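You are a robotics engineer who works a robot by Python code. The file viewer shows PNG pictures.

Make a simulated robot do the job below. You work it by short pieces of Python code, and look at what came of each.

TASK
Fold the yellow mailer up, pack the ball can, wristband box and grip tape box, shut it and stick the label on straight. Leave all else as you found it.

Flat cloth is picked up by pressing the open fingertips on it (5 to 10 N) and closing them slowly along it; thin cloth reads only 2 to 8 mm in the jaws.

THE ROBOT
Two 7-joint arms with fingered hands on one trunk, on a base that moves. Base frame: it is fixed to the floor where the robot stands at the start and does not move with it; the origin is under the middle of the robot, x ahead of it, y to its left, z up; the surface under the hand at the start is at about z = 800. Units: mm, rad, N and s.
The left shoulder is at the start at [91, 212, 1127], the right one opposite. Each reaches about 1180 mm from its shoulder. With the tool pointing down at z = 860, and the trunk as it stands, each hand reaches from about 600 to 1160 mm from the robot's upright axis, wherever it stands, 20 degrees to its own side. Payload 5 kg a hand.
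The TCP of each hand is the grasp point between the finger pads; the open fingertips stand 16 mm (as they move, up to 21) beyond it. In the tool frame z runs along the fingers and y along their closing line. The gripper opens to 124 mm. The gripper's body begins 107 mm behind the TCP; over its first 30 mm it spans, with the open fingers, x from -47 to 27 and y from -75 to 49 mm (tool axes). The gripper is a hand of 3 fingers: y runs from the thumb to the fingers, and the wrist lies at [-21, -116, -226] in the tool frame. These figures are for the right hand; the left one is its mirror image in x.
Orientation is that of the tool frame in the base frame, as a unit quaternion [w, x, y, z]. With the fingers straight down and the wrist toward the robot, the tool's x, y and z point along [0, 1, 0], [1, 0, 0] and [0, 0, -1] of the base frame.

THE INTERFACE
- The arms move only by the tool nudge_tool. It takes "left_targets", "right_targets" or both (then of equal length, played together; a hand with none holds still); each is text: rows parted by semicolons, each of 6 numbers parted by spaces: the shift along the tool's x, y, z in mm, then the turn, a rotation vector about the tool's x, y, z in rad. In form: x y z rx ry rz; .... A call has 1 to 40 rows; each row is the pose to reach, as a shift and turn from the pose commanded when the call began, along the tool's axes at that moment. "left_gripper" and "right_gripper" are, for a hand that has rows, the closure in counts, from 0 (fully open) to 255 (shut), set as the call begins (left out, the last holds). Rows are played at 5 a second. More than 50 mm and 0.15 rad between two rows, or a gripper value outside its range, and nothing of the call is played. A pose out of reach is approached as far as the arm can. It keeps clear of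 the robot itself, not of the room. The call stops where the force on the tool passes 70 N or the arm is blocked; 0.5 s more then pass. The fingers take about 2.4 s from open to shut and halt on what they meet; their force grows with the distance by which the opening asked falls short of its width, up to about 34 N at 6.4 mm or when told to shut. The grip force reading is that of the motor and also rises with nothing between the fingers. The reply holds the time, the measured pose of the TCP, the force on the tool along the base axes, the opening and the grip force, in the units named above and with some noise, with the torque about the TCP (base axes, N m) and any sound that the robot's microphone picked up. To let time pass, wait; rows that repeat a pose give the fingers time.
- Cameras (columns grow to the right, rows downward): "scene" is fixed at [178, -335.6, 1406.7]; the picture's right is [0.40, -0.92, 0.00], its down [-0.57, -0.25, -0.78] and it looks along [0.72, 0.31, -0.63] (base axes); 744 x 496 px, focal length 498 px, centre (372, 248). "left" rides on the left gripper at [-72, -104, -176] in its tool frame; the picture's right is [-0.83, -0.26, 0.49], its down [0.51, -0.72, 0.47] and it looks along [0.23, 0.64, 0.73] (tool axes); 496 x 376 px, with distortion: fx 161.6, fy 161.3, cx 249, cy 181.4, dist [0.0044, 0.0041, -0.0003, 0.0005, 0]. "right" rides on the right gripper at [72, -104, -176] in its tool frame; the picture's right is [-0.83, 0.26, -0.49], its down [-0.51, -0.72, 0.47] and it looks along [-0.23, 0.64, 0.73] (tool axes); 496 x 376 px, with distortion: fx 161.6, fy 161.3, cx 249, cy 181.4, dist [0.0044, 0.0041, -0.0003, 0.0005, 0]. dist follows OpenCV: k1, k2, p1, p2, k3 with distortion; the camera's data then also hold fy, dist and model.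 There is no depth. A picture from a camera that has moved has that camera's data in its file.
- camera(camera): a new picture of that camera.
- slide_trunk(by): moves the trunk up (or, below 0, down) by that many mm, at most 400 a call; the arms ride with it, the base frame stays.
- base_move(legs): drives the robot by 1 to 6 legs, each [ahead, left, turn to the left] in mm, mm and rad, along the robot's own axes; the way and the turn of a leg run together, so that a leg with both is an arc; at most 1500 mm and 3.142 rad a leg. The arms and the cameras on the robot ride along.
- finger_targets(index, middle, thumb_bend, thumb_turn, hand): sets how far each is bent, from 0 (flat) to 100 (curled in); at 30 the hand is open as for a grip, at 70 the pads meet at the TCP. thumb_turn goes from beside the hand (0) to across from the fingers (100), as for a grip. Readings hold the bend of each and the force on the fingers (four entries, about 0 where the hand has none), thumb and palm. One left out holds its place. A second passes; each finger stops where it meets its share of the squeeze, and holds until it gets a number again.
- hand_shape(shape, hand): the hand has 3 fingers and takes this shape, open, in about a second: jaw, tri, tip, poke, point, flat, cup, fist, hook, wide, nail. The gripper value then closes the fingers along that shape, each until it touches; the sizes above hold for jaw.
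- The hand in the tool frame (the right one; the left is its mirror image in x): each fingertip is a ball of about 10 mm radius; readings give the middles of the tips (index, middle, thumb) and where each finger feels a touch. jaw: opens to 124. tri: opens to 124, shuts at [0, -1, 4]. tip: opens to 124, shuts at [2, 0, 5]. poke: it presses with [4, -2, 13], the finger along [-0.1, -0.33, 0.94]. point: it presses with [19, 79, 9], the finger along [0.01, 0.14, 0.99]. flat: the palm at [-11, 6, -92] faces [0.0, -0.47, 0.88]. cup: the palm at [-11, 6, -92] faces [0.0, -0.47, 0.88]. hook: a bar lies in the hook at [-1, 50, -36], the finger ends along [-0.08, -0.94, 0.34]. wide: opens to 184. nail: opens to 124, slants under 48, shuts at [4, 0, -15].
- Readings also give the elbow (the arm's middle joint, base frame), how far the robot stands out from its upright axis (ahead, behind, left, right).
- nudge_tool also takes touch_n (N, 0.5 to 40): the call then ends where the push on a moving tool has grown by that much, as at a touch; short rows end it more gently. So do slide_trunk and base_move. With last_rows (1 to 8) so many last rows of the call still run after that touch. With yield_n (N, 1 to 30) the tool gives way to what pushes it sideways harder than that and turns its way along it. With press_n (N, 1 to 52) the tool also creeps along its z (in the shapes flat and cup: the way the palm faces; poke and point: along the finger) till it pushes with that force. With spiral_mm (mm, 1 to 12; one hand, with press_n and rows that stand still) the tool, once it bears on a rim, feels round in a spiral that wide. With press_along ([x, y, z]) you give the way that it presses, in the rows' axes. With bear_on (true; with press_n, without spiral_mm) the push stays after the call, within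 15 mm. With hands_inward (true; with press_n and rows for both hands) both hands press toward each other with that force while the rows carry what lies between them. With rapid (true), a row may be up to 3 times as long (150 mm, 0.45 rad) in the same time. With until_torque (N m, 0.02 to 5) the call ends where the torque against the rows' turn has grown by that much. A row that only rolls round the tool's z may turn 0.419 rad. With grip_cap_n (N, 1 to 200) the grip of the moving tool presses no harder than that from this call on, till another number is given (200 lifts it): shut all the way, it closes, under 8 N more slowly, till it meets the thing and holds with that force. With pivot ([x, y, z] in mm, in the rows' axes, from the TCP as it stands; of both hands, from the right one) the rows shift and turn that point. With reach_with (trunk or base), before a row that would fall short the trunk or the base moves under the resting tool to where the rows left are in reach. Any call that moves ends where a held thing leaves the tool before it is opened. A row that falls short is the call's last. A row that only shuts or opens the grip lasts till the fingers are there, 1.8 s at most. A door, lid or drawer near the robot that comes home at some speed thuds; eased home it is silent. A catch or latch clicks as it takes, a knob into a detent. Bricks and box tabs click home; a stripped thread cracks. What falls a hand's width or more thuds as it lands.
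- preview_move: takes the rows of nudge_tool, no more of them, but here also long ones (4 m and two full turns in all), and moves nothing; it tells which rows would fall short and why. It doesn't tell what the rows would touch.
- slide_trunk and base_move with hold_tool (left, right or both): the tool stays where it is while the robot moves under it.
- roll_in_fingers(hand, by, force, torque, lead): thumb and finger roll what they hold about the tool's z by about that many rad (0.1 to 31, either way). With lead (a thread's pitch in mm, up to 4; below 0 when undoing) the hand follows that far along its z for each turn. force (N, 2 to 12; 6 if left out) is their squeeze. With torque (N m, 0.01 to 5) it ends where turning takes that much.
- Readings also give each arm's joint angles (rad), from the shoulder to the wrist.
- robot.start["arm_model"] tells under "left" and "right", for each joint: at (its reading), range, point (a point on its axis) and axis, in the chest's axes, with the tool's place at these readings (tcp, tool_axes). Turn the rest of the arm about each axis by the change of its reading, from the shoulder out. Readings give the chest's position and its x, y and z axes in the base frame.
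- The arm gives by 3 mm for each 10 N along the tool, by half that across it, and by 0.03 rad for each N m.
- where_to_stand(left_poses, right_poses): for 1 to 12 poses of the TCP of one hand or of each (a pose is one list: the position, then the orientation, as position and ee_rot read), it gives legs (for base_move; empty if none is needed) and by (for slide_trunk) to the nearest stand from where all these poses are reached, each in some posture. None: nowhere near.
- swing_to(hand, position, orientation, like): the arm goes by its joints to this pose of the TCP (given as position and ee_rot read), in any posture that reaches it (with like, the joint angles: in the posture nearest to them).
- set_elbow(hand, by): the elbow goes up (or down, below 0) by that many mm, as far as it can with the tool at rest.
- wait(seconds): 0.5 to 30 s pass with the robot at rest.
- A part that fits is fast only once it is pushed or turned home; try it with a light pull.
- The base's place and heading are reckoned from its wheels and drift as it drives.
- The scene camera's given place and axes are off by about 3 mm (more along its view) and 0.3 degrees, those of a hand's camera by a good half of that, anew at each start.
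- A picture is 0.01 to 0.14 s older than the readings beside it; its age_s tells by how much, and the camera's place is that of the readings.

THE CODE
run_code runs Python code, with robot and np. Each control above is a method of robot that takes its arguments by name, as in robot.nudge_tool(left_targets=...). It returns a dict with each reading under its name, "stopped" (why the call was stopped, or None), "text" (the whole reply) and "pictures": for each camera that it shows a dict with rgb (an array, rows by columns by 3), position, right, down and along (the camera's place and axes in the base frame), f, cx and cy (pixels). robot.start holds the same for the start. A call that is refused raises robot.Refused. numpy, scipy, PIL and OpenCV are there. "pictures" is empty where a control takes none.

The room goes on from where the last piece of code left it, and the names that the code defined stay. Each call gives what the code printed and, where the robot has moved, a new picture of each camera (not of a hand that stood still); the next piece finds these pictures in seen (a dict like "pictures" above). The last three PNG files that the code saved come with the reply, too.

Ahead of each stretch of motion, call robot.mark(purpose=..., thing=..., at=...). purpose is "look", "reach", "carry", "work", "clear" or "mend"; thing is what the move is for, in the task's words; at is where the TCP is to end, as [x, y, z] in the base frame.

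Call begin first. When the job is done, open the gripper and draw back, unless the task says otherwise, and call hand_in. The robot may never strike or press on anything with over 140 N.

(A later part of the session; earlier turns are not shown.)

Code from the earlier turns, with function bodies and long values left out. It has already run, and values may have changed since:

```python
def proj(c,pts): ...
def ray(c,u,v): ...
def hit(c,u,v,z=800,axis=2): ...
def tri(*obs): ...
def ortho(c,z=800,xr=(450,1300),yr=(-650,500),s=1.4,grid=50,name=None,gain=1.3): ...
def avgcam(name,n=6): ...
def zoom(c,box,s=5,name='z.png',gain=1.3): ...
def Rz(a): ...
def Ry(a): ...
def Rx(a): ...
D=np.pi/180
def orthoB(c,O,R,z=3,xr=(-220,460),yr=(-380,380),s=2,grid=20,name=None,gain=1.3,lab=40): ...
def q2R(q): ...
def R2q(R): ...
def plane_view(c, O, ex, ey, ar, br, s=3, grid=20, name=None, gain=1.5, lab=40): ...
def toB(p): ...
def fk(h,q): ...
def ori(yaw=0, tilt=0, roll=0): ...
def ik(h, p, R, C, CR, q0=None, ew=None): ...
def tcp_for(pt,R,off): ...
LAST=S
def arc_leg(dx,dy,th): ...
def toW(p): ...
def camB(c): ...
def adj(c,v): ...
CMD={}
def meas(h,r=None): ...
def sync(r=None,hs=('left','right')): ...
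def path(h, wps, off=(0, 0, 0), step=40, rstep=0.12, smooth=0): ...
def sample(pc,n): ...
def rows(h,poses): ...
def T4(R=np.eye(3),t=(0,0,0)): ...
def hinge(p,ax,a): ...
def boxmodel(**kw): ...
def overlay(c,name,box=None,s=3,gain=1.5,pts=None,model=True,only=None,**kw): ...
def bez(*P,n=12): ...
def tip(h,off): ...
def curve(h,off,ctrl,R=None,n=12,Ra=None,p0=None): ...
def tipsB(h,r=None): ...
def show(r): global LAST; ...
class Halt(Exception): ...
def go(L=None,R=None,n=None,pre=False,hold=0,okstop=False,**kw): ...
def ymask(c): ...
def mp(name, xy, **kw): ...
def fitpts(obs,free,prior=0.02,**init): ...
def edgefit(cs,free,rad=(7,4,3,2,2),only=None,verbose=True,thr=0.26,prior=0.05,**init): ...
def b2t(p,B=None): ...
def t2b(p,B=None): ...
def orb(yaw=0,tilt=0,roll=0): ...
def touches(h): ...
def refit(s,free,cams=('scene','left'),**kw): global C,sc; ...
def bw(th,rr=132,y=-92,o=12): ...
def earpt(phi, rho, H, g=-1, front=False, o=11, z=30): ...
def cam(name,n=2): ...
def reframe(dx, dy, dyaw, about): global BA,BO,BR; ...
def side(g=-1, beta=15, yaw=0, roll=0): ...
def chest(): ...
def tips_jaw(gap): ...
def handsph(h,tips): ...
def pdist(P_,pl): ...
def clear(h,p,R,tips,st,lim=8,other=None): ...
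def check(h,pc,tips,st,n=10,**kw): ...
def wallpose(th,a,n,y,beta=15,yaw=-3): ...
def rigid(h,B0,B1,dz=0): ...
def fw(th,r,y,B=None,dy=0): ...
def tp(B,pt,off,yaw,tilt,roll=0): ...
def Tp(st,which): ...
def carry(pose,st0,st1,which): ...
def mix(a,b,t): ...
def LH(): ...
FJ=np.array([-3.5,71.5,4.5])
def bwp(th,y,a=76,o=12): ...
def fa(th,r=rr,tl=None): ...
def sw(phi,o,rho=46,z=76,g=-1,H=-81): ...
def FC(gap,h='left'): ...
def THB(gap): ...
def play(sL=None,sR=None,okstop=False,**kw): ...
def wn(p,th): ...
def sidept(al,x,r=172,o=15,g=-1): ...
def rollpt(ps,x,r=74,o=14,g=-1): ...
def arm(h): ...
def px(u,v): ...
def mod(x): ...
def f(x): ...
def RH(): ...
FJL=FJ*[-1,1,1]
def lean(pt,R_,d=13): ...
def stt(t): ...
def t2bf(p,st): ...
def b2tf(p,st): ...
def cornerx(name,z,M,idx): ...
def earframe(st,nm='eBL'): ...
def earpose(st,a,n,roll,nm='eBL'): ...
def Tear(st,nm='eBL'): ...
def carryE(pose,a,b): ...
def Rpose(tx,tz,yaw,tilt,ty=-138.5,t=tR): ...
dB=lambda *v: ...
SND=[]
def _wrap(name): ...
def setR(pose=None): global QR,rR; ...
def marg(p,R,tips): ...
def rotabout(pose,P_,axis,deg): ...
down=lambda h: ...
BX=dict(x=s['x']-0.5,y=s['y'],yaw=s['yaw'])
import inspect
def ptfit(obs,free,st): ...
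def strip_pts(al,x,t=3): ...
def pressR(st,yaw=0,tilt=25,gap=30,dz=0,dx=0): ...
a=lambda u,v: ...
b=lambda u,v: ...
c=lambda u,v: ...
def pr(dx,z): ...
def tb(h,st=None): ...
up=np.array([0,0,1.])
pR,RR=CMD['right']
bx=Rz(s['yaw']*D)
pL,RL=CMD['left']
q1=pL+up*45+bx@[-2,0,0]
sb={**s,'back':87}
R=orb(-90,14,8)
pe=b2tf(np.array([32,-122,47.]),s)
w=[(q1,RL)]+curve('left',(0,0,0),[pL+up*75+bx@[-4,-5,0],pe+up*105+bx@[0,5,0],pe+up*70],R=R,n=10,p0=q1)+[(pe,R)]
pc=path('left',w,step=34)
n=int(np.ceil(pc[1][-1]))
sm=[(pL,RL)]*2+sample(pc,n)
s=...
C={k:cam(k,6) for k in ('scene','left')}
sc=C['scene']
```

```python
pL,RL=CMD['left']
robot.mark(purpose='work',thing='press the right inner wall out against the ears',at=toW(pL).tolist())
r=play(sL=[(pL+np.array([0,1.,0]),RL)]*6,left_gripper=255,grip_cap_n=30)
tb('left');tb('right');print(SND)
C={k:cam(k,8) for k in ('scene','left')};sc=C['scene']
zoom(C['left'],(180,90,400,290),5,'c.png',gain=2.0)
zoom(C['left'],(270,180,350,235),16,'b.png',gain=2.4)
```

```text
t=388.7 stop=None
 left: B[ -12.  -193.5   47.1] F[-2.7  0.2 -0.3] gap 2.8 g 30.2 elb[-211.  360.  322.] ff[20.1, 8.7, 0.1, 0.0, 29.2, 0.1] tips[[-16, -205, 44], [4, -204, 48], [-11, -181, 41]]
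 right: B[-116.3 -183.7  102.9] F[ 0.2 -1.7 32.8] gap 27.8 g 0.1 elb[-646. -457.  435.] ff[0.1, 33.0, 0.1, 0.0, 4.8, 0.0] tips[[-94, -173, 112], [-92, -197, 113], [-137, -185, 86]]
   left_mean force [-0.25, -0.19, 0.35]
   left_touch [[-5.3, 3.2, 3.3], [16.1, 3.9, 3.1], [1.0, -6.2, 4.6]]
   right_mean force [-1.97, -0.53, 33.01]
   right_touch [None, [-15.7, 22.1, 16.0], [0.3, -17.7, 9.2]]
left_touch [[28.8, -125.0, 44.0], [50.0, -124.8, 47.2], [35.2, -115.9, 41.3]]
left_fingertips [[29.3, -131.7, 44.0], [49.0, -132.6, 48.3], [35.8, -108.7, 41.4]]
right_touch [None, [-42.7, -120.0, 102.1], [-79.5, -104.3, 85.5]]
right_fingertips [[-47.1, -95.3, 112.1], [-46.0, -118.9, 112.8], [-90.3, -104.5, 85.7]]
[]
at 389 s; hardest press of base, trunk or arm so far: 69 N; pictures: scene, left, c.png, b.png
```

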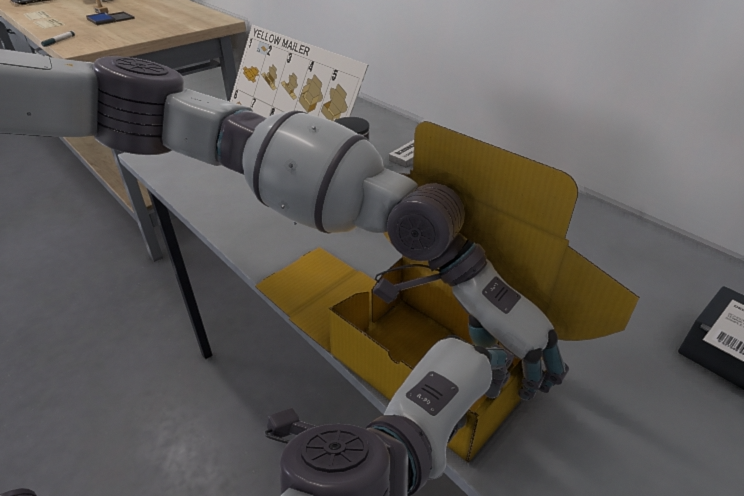

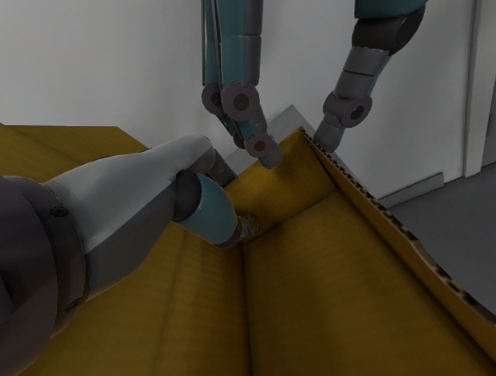

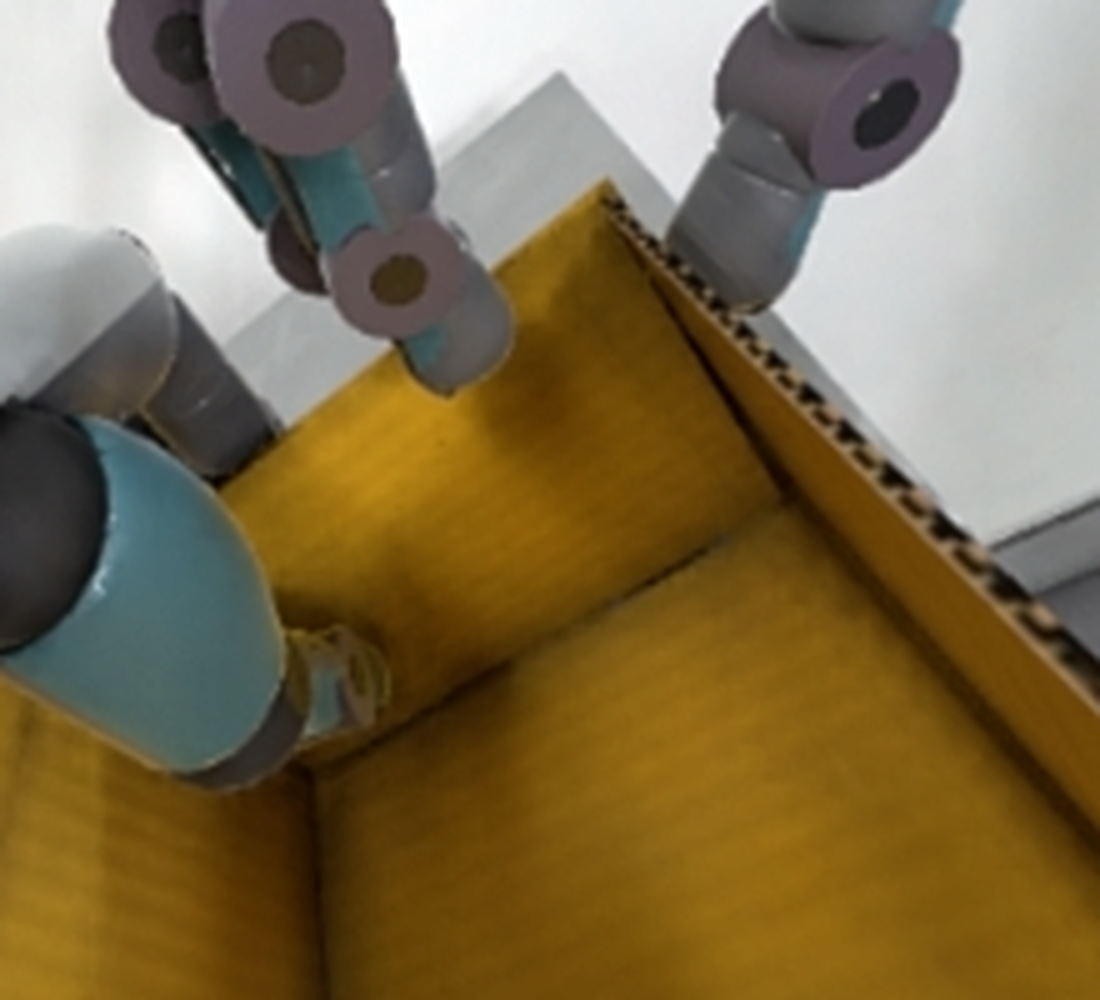

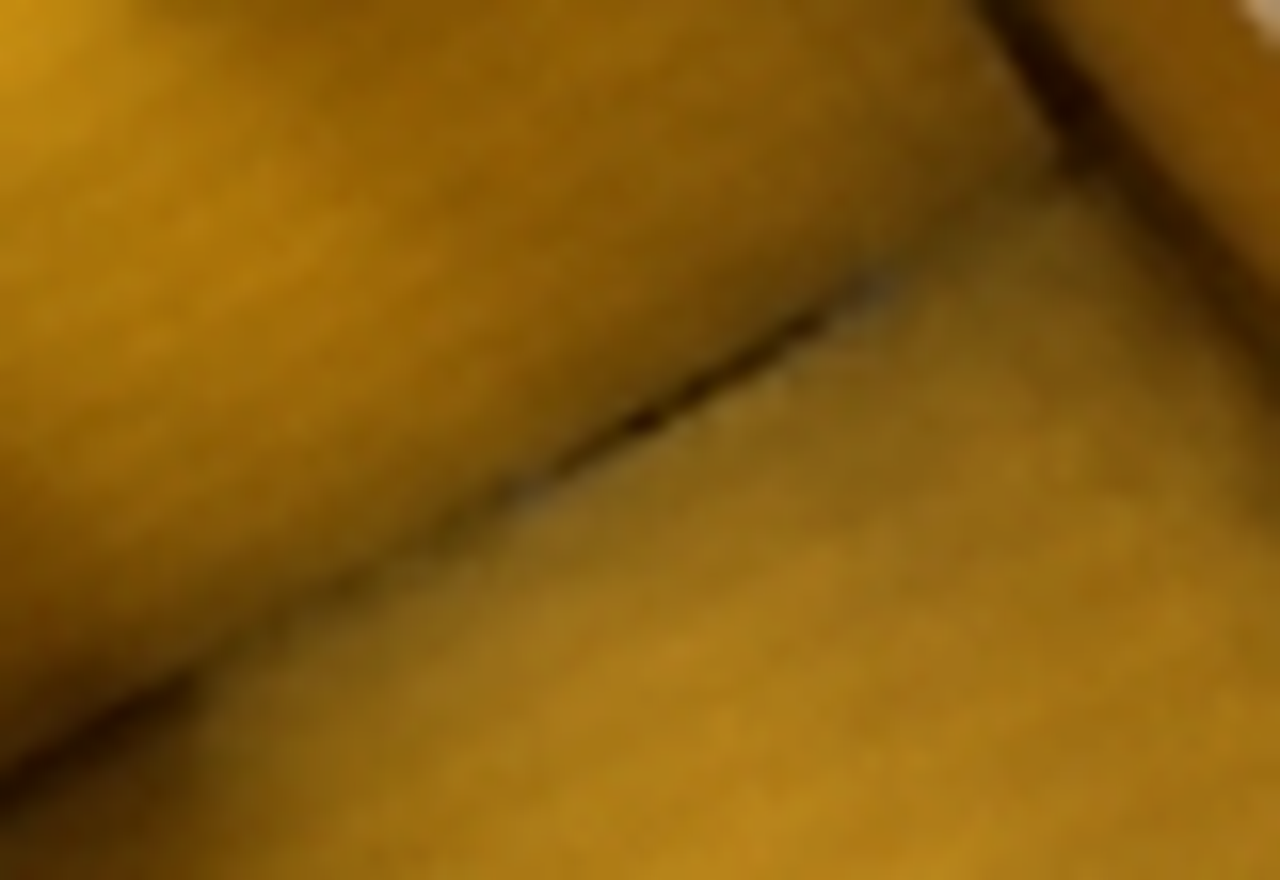

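```python
sync(LAST);pL,RL=CMD['left'];pR,RR=CMD['right']
robot.mark(purpose='clear',thing='right double wall',at=toW(pL).tolist())
r=play(sL=[(pL,RL)]*2,left_gripper=218)
r=play(sR=[(pR,RR)]*7,press_n=2,press_along=down('right'))
tb('left');tb('right');print(SND)
C={k:cam(k,8) for k in ('scene','left')};sc=C['scene']
zoom(C['left'],(180,90,400,290),5,'c.png',gain=2.0)
zoom(C['left'],(270,180,350,235),16,'b.png',gain=2.4)
```

```text
t=390.3 stop=None
 left: B[ -10.2 -195.7   48.1] F[-0.5 -0.2  0.5] gap 25.2 g 0.0 elb[-211.  360.  322.] ff[0.0, 0.0, 0.0, 0.0, 0.0, 0.1] tips[[-16, -220, 48], [8, -217, 51], [-11, -173, 39]]
 right: B[-116.6 -184.   103.3] F[-0.6 -2.3 32.7] gap 28.6 g 0.0 elb[-646. -457.  435.] ff[0.0, 32.2, 0.1, 0.1, 5.7, 0.0] tips[[-94, -174, 112], [-92, -197, 113], [-136, -184, 86]]
   left_mean force [-0.69, 0.35, -0.27]
   right_mean force [-1.13, -0.32, 32.33]
   right_touch [None, [-14.2, 21.1, 15.7], [1.0, -18.8, 8.7]]
t=392.2 stop=None
 left: B[  -8.1 -194.9   45.1] F[-0.2 -0.5 -1.2] gap 25.2 g 0.1 elb[-213.  363.  324.] ff[0.0, 0.0, 0.0, 0.0, 0.0, 0.1] tips[[-14, -219, 45], [10, -217, 48], [-9, -172, 36]]
 right: B[-116.3 -183.2  105.8] F[-0.8  0.8  0.9] gap 25.5 g 0.0 elb[-643. -452.  446.] ff[0.0, 0.0, 0.0, 0.0, 0.3, 0.1] tips[[-94, -173, 114], [-95, -198, 114], [-133, -184, 92]]
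   left_mean force [0.26, 0.1, 0.08]
   right_mean force [-0.14, -0.1, 8.87]
   right_touch [None, None, [-0.2, -12.3, 7.5]]
left_fingertips [[30.0, -146.5, 44.9], [53.6, -145.3, 47.7], [38.1, -100.0, 35.9]]
right_touch [None, None, [-76.5, -103.9, 93.0]]
right_fingertips [[-46.7, -95.0, 114.2], [-49.9, -120.3, 113.9], [-87.0, -103.3, 91.9]]
[]
at 392 s; hardest press of base, trunk or arm so far: 69 N; pictures: scene, right, left, c.png, b.png
```

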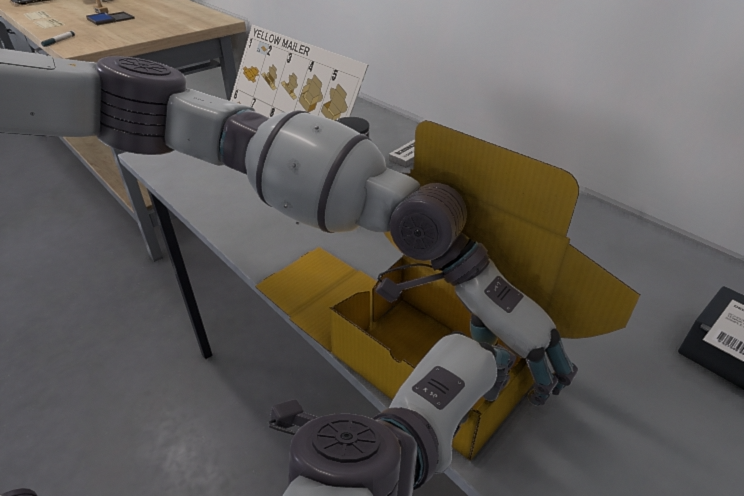

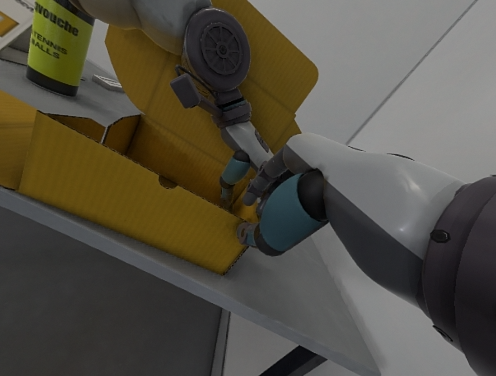

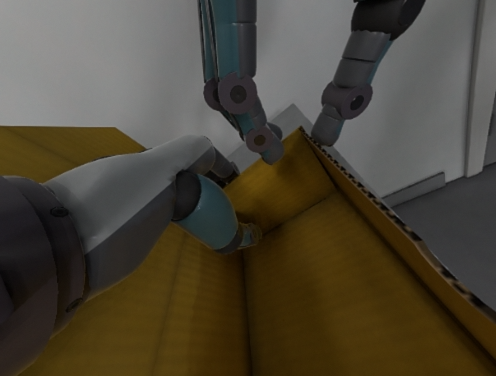

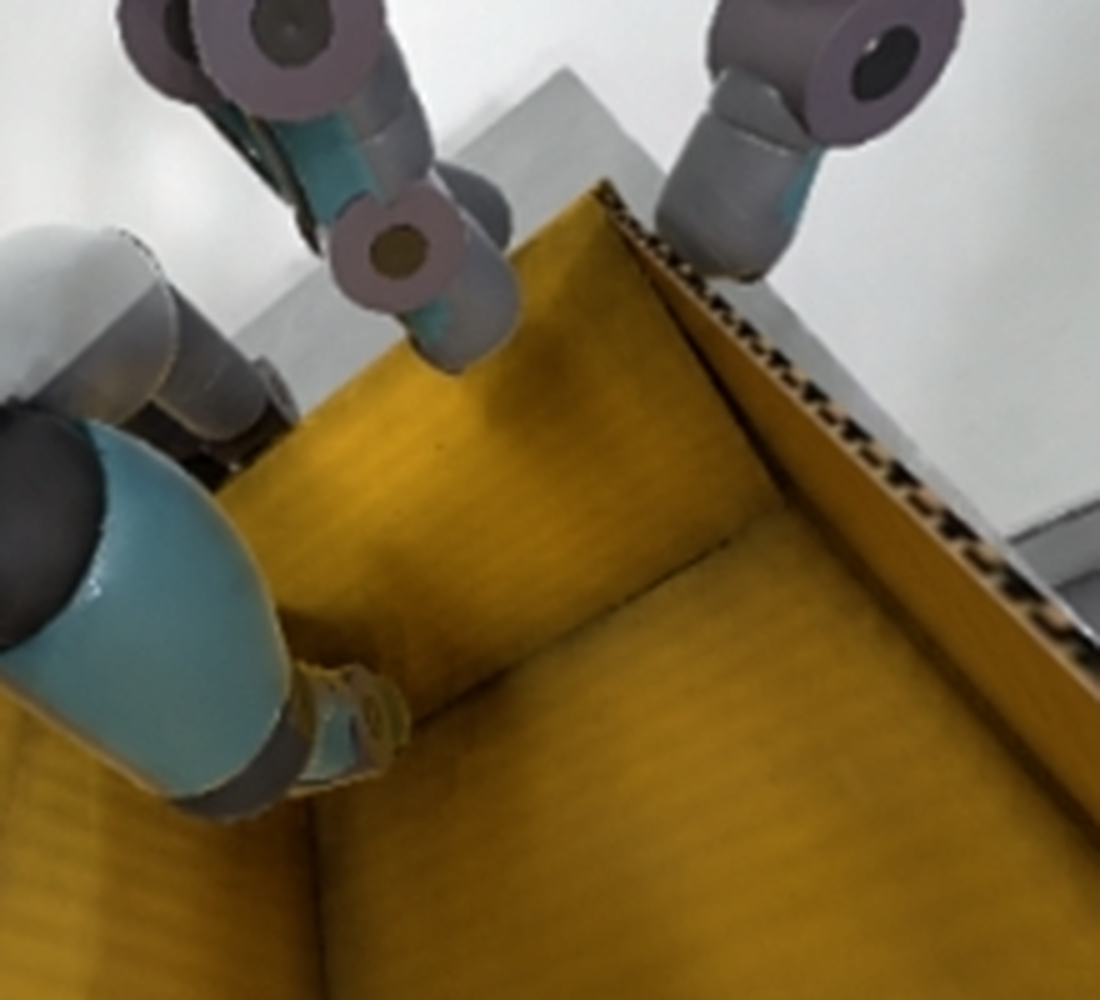

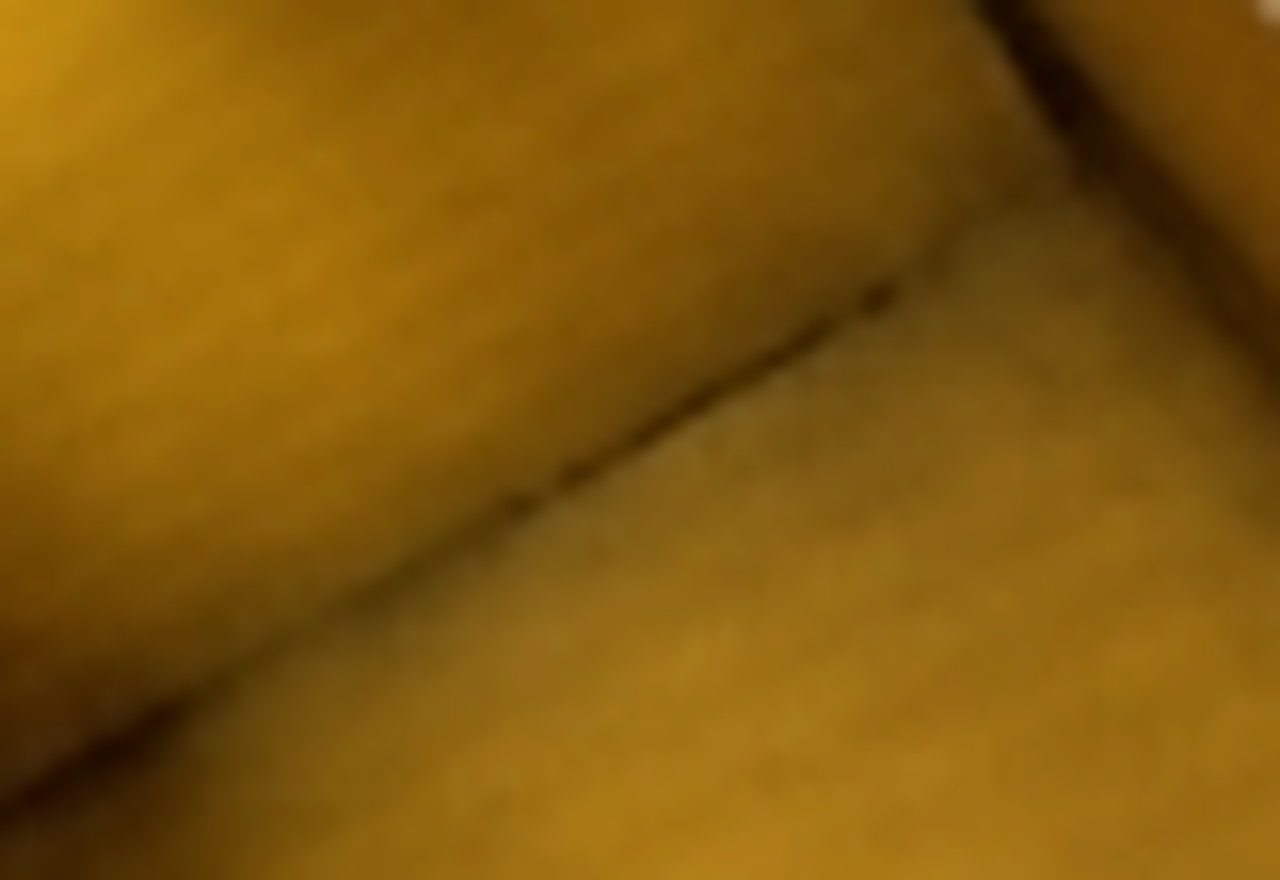

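```python
s=refit({**s,'back':89,'front':90,'lid':0,'tuck':0},['x','y','yaw','back','lid','tuck','eBL','eFL','sL','iL','dL','dR'],cams=('scene','left','right'))
s.update(x=-51,y=-74.8,yaw=3.9,back=89,front=90,lid=0,tuck=0,sL=1,iL=2,dR=-3,dL=0)
Pv=b2tf(np.array([-48,-120,0.]),s)
def turned(st,P,deg,d=(0,0)):
    c=Rz(deg*D)@(np.array([st['x'],st['y'],0])-[P[0],P[1],0])+[P[0]+d[0],P[1]+d[1],0]
    return {**st,'x':round(c[0],1),'y':round(c[1],1),'yaw':st['yaw']+deg}
sn=turned(s,Pv,8.6,(10,0));print(sn['x'],sn['y'],sn['yaw'],b2tf(np.array([-34,297,0.]),sn),b2tf(np.array([-81,127,0.]),sn),b2tf(np.array([-81,-127,0.]),sn))
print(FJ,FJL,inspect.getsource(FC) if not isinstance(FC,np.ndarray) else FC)
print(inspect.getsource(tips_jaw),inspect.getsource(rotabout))
```

```text
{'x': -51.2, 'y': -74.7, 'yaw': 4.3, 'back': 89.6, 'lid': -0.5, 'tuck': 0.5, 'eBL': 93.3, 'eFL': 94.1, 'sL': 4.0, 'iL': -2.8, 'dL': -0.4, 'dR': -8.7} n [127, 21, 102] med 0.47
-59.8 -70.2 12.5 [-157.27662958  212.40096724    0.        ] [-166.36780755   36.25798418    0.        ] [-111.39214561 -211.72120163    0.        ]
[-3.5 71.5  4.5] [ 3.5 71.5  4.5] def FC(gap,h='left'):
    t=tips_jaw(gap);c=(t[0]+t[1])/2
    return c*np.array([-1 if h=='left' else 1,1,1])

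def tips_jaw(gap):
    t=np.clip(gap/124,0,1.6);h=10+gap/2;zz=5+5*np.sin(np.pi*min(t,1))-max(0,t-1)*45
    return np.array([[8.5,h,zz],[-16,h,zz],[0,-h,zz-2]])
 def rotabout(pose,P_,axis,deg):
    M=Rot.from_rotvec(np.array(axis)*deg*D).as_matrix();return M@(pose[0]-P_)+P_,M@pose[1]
at 392 s; hardest press of base, trunk or arm so far: 69 N; pictures: none, as the robot has not moved
```

```python
sync(LAST);pL,RL=CMD['left'];pR,RR=CMD['right']
robot.mark(purpose='carry',thing='the mailer, turned so its left flap overhangs',at=toW(pL+np.array([12,12,0.])).tolist())
r=play(sL=[(pL+np.array([0,0.5,1.]),RL)]*4,left_gripper=255,grip_cap_n=16)
dd=np.array([13,0,0.])
def rig(P0,t,dz=0):
    p,R=rotabout(P0,Pv,(0,0,1),8.6*t);return p+dd*t+[0,0,dz],R
PL=CMD['left'];PR=CMD['right']
ts=(0.25,0.5,0.75,1)
r=play(sL=[rig(PL,t) for t in ts],sR=[rig((PR[0]+bx@[-2,0,0],PR[1]),t,2) for t in ts])
sn=turned(s,Pv,8.6,(13,0))
s=refit(sn,['x','y','yaw','back','front','lid','tuck','eBL','eFL','sL','iL','dL','dR'],cams=('scene','left','right'))
overlay(sc,'a.png',(220,90,660,480),3,**s)
tb('left');tb('right')
```

```text
t=394.2 stop=None
 left: B[  -9.2 -194.1   47.6] F[ 2.1 -0.8 -1.9] gap 13.5 g 15.8 elb[-213.  366.  323.] ff[6.7, 3.5, 0.1, 0.1, 9.1, 0.0] tips[[-16, -208, 46], [6, -207, 49], [-10, -182, 44]]
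 right: B[-117.7 -182.2  107.2] F[-1.7 -0.   2.5] gap 27.9 g 0.0 elb[-643. -454.  447.] ff[0.0, 1.5, 0.1, 0.0, 1.3, 0.1] tips[[-95, -172, 116], [-93, -197, 116], [-138, -184, 90]]
   left_mean force [0.35, -0.43, -0.39]
   left_touch [[-7.6, 6.1, 1.7], [15.3, 6.2, 2.5], [-0.4, -4.5, 4.0]]
   right_mean force [-0.37, 0.27, 0.5]
   right_touch [None, [-17.9, 20.9, 16.4], [0.2, -17.4, 8.7]]
t=395.5 stop=None
 left: B[   2.  -180.9   48.2] F[ 0.6 -0.7 -0.8] gap 13.5 g 15.7 elb[-210.  380.  322.] ff[5.9, 5.0, 0.1, 0.0, 10.7, 0.1] tips[[-2, -194, 47], [19, -191, 50], [1, -169, 43]]
 right: B[-107.3 -188.4  107.8] F[ 0.1 -0.2 -0.9] gap 27.6 g 0.1 elb[-643. -458.  456.] ff[0.0, 0.1, 0.0, 0.1, 0.0, 0.0] tips[[-87, -175, 116], [-81, -199, 116], [-127, -193, 91]]
   left_touch [[-7.7, 4.2, 2.3], [16.0, 7.6, 2.1], [-0.3, -5.3, 2.7]]
{'x': -49.7, 'y': -67.4, 'yaw': 8.8, 'back': 93.3, 'front': 91.6, 'lid': -5.6, 'tuck': -13.9, 'eBL': 91.3, 'eFL': 92.7, 'sL': 3.5, 'iL': -2.5, 'dL': -1.2, 'dR': -19.5} n [107, 37, 106] med 0.53
left_touch [[26.8, -125.4, 46.0], [50.3, -126.4, 50.1], [33.5, -115.6, 44.3]]
left_fingertips [[27.3, -132.1, 46.7], [49.2, -133.0, 49.7], [34.4, -108.4, 42.5]]
right_fingertips [[-52.9, -100.7, 116.2], [-50.8, -125.8, 116.3], [-95.5, -112.3, 90.9]]
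at 395 s; hardest press of base, trunk or arm so far: 69 N; pictures: scene, right, left, a.png
```

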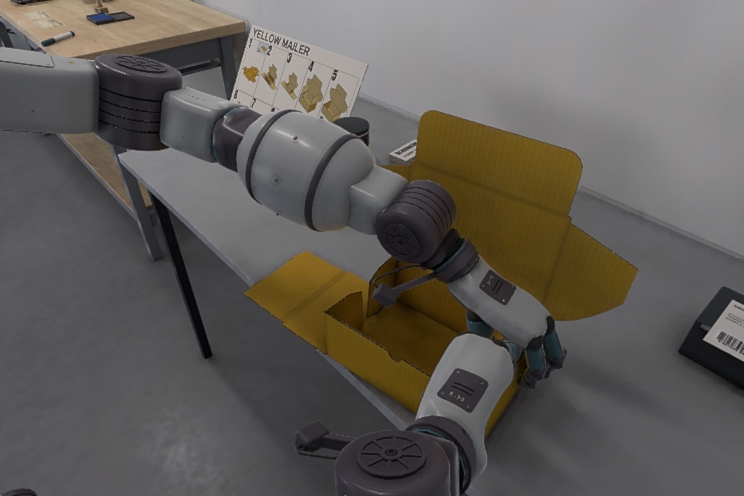

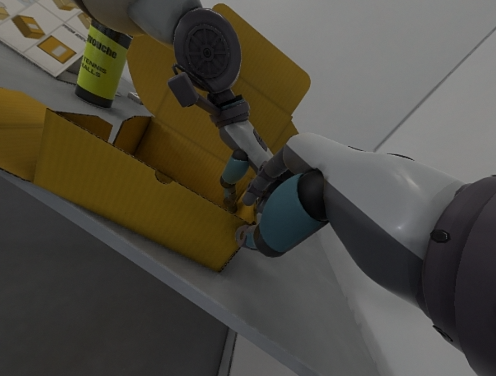

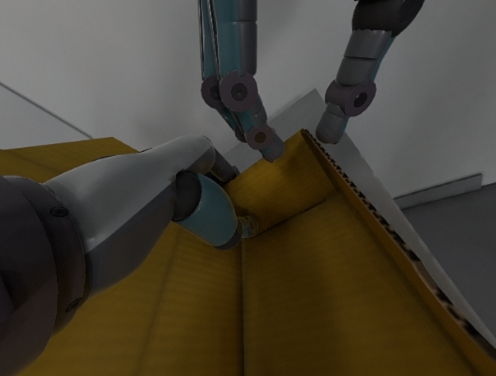

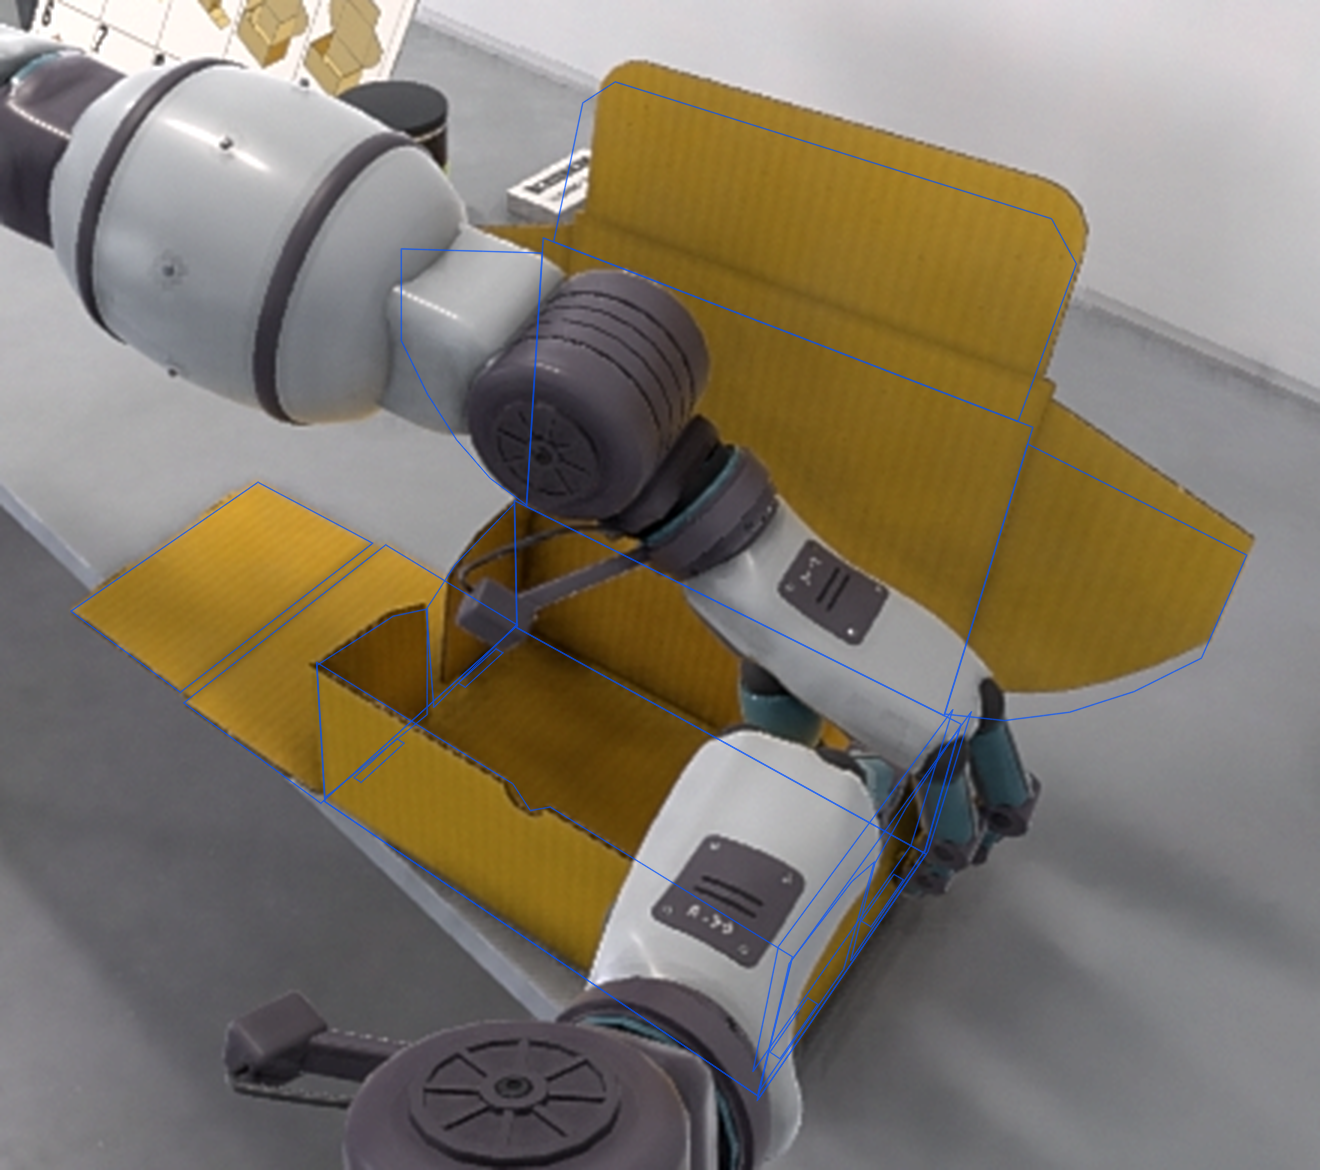

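```python
s=refit({**s,'back':85,'lid':0,'tuck':0,'dR':-5,'eBL':95},['x','y','yaw','back','front','lid','tuck','eBL','eFL','sL','iL','dL','dR'],cams=('scene','left','right'))
overlay(sc,'a.png',(220,90,660,480),3,**s)
c=cam('left',8);zoom(c,(180,90,400,290),5,'c.png',gain=2.0)
overlay(C['right'],'b.png',(0,0,330,300),4,**s)
```

```text
{'x': -50.1, 'y': -66.9, 'yaw': 8.4, 'back': 83.7, 'front': 93.5, 'lid': 2.0, 'tuck': 0.2, 'eBL': 94.1, 'eFL': 91.9, 'sL': 2.6, 'iL': -1.2, 'dL': -3.5, 'dR': -21.9} n [105, 48, 106] med 0.55
at 395 s; hardest press of base, trunk or arm so far: 69 N; pictures: a.png, c.png, b.png
```

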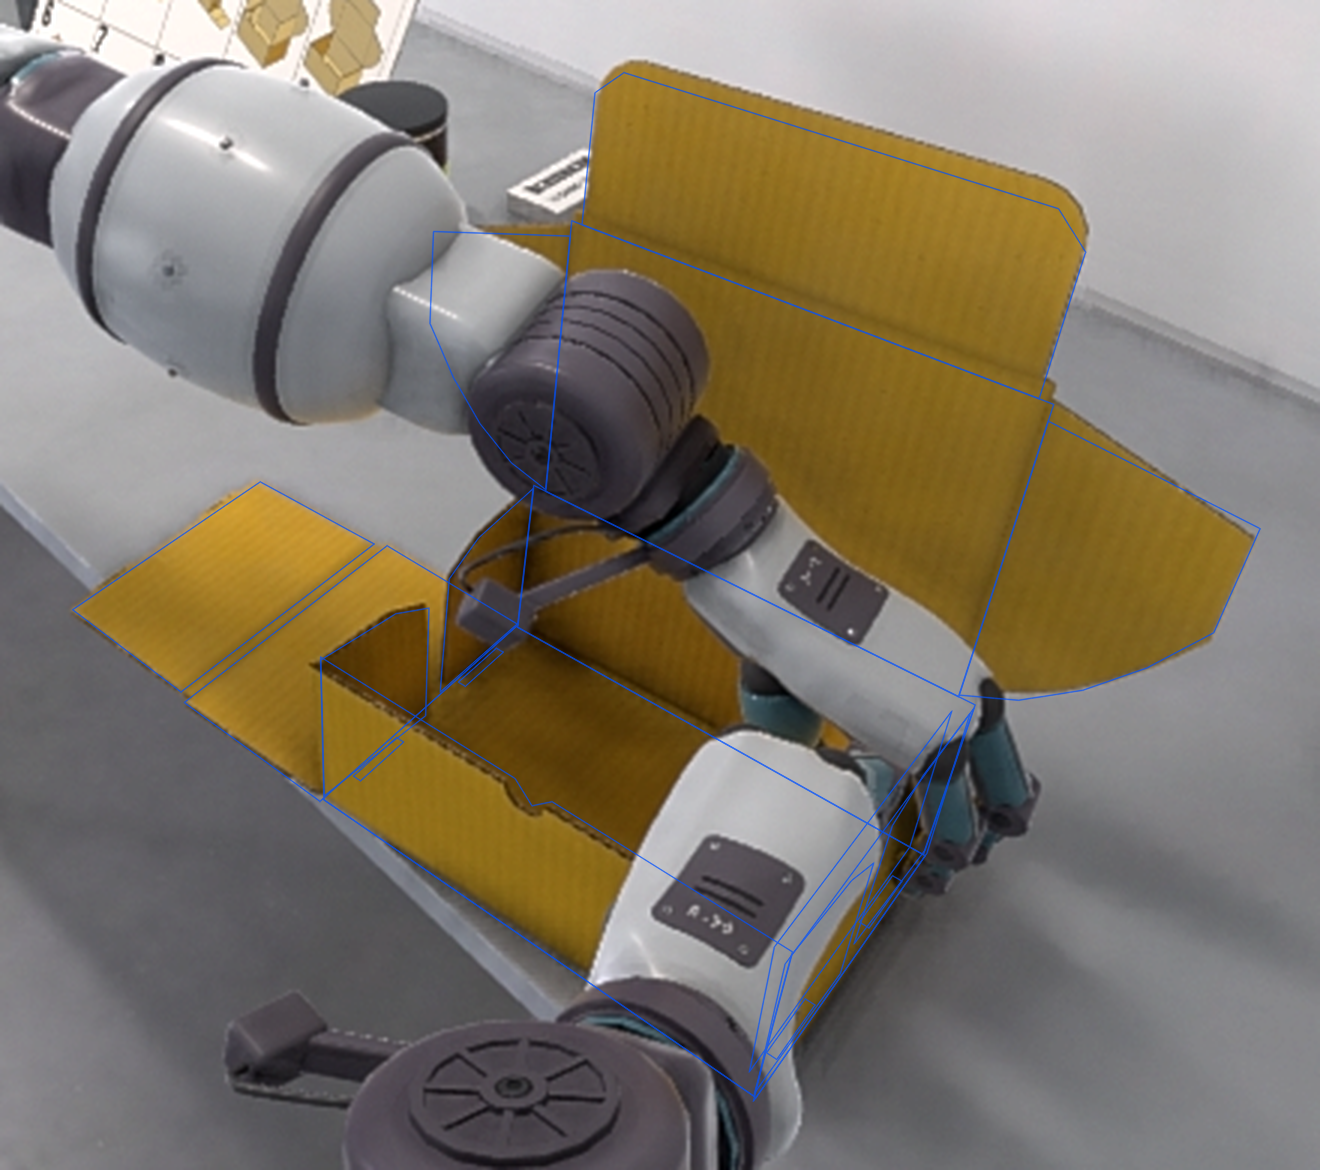

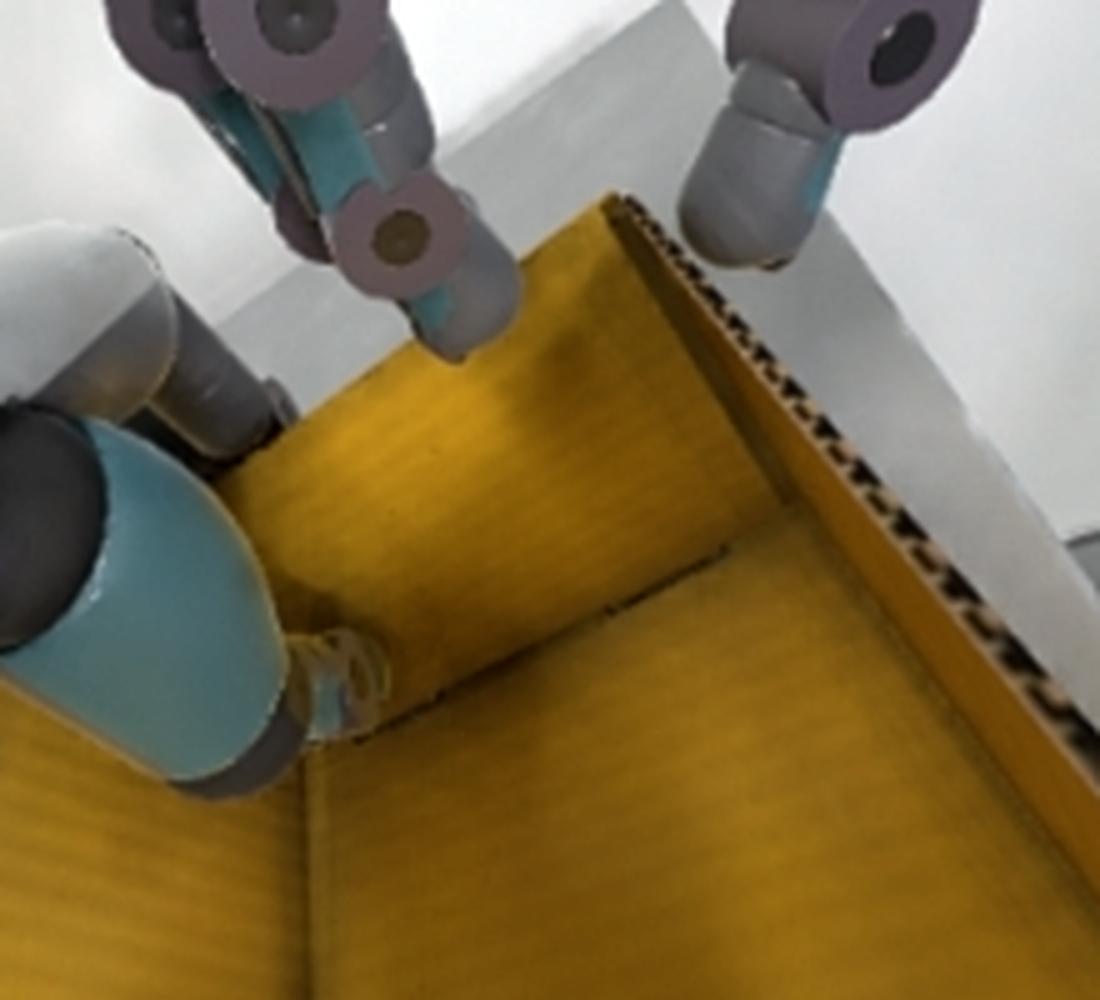

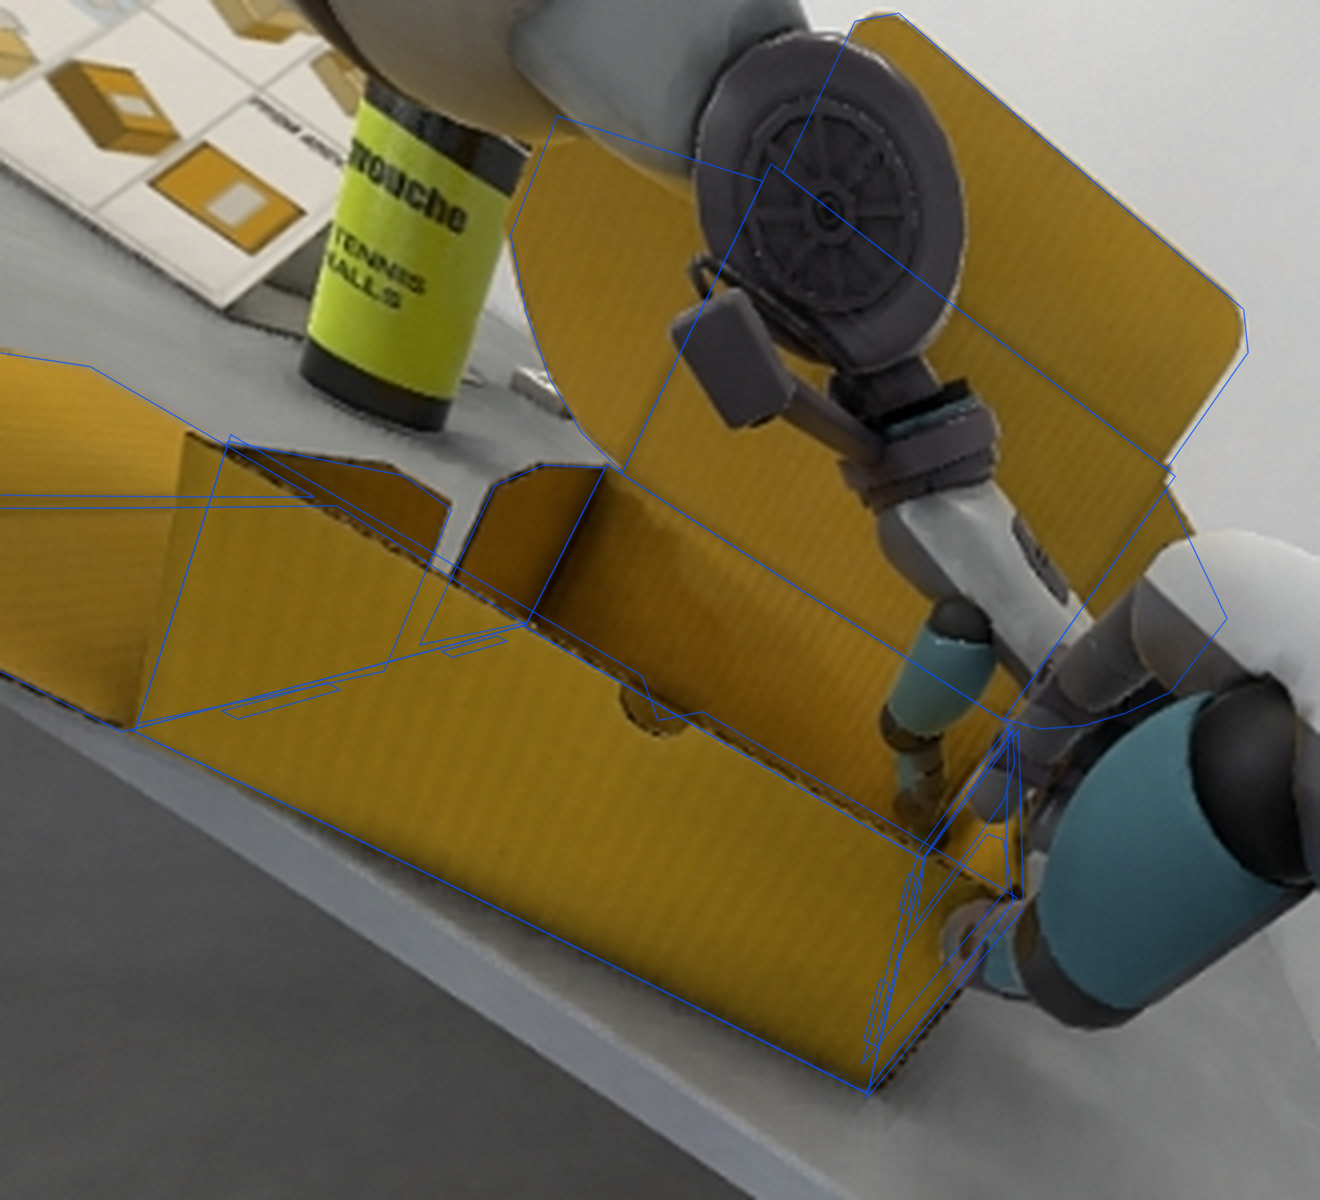

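```python
s.update(back=82.8,front=88,lid=0,tuck=0,dR=-5,sL=1,iL=2,yaw=8.7)
PL=CMD['left'];PR=CMD['right'];Pv=b2tf(np.array([-20,-120,0.]),s);dd=np.array([-7,0,0.])
def rig(P0,t,deg,dz=0):
    p,R=rotabout(P0,Pv,(0,0,1),deg*t);return p+dd*t+[0,0,dz],R
ts=(0.33,0.66,1)
robot.mark(purpose='carry',thing='the mailer, turned so its left flap overhangs',at=toW(rig(PL,1,4)[0]).tolist())
sR=[(PR[0]+np.array([-13,4,2.])*t,PR[1]) for t in ts]
r=play(sL=[rig(PL,t,4.0,-1.5*t) for t in ts],sR=sR)
C={k:cam(k,4) for k in ('scene','left','right')};sc=C['scene']
zoom(sc,(220,220,560,490),4,'a.png',gain=1.6)
zoom(C['right'],(0,80,300,300),4,'b.png',gain=2.0)
zoom(C['left'],(200,90,400,290),5,'c.png',gain=2.0)
print(touches('left'))
```

```text
t=396.6 stop=None
 left: B[  -5.3 -176.2   46.8] F[1.  0.5 1.5] gap 12.3 g 16.4 elb[-213.  391.  313.] ff[5.6, 5.6, 0.0, 0.0, 11.2, 0.0] tips[[-10, -190, 45], [13, -185, 49], [-7, -165, 41]]
 right: B[-121.7 -184.3  109.2] F[-0.2  0.1 -0.1] gap 27.6 g 0.2 elb[-649. -458.  470.] ff[0.1, 0.0, 0.0, 0.1, 0.0, 0.1] tips[[-101, -171, 118], [-95, -195, 118], [-141, -189, 92]]
   left_touch [[-8.1, 3.4, 2.0], [15.4, 7.1, 1.7], [0.3, -5.5, 4.0]]
  off by left [-1.3  2.1  2.2]
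[[-12.0, -182.0, 45.0], [11.0, -178.0, 49.0], [-6.0, -172.0, 42.0]]
at 397 s; hardest press of base, trunk or arm so far: 69 N; pictures: scene, right, left, a.png, b.png, c.png
```

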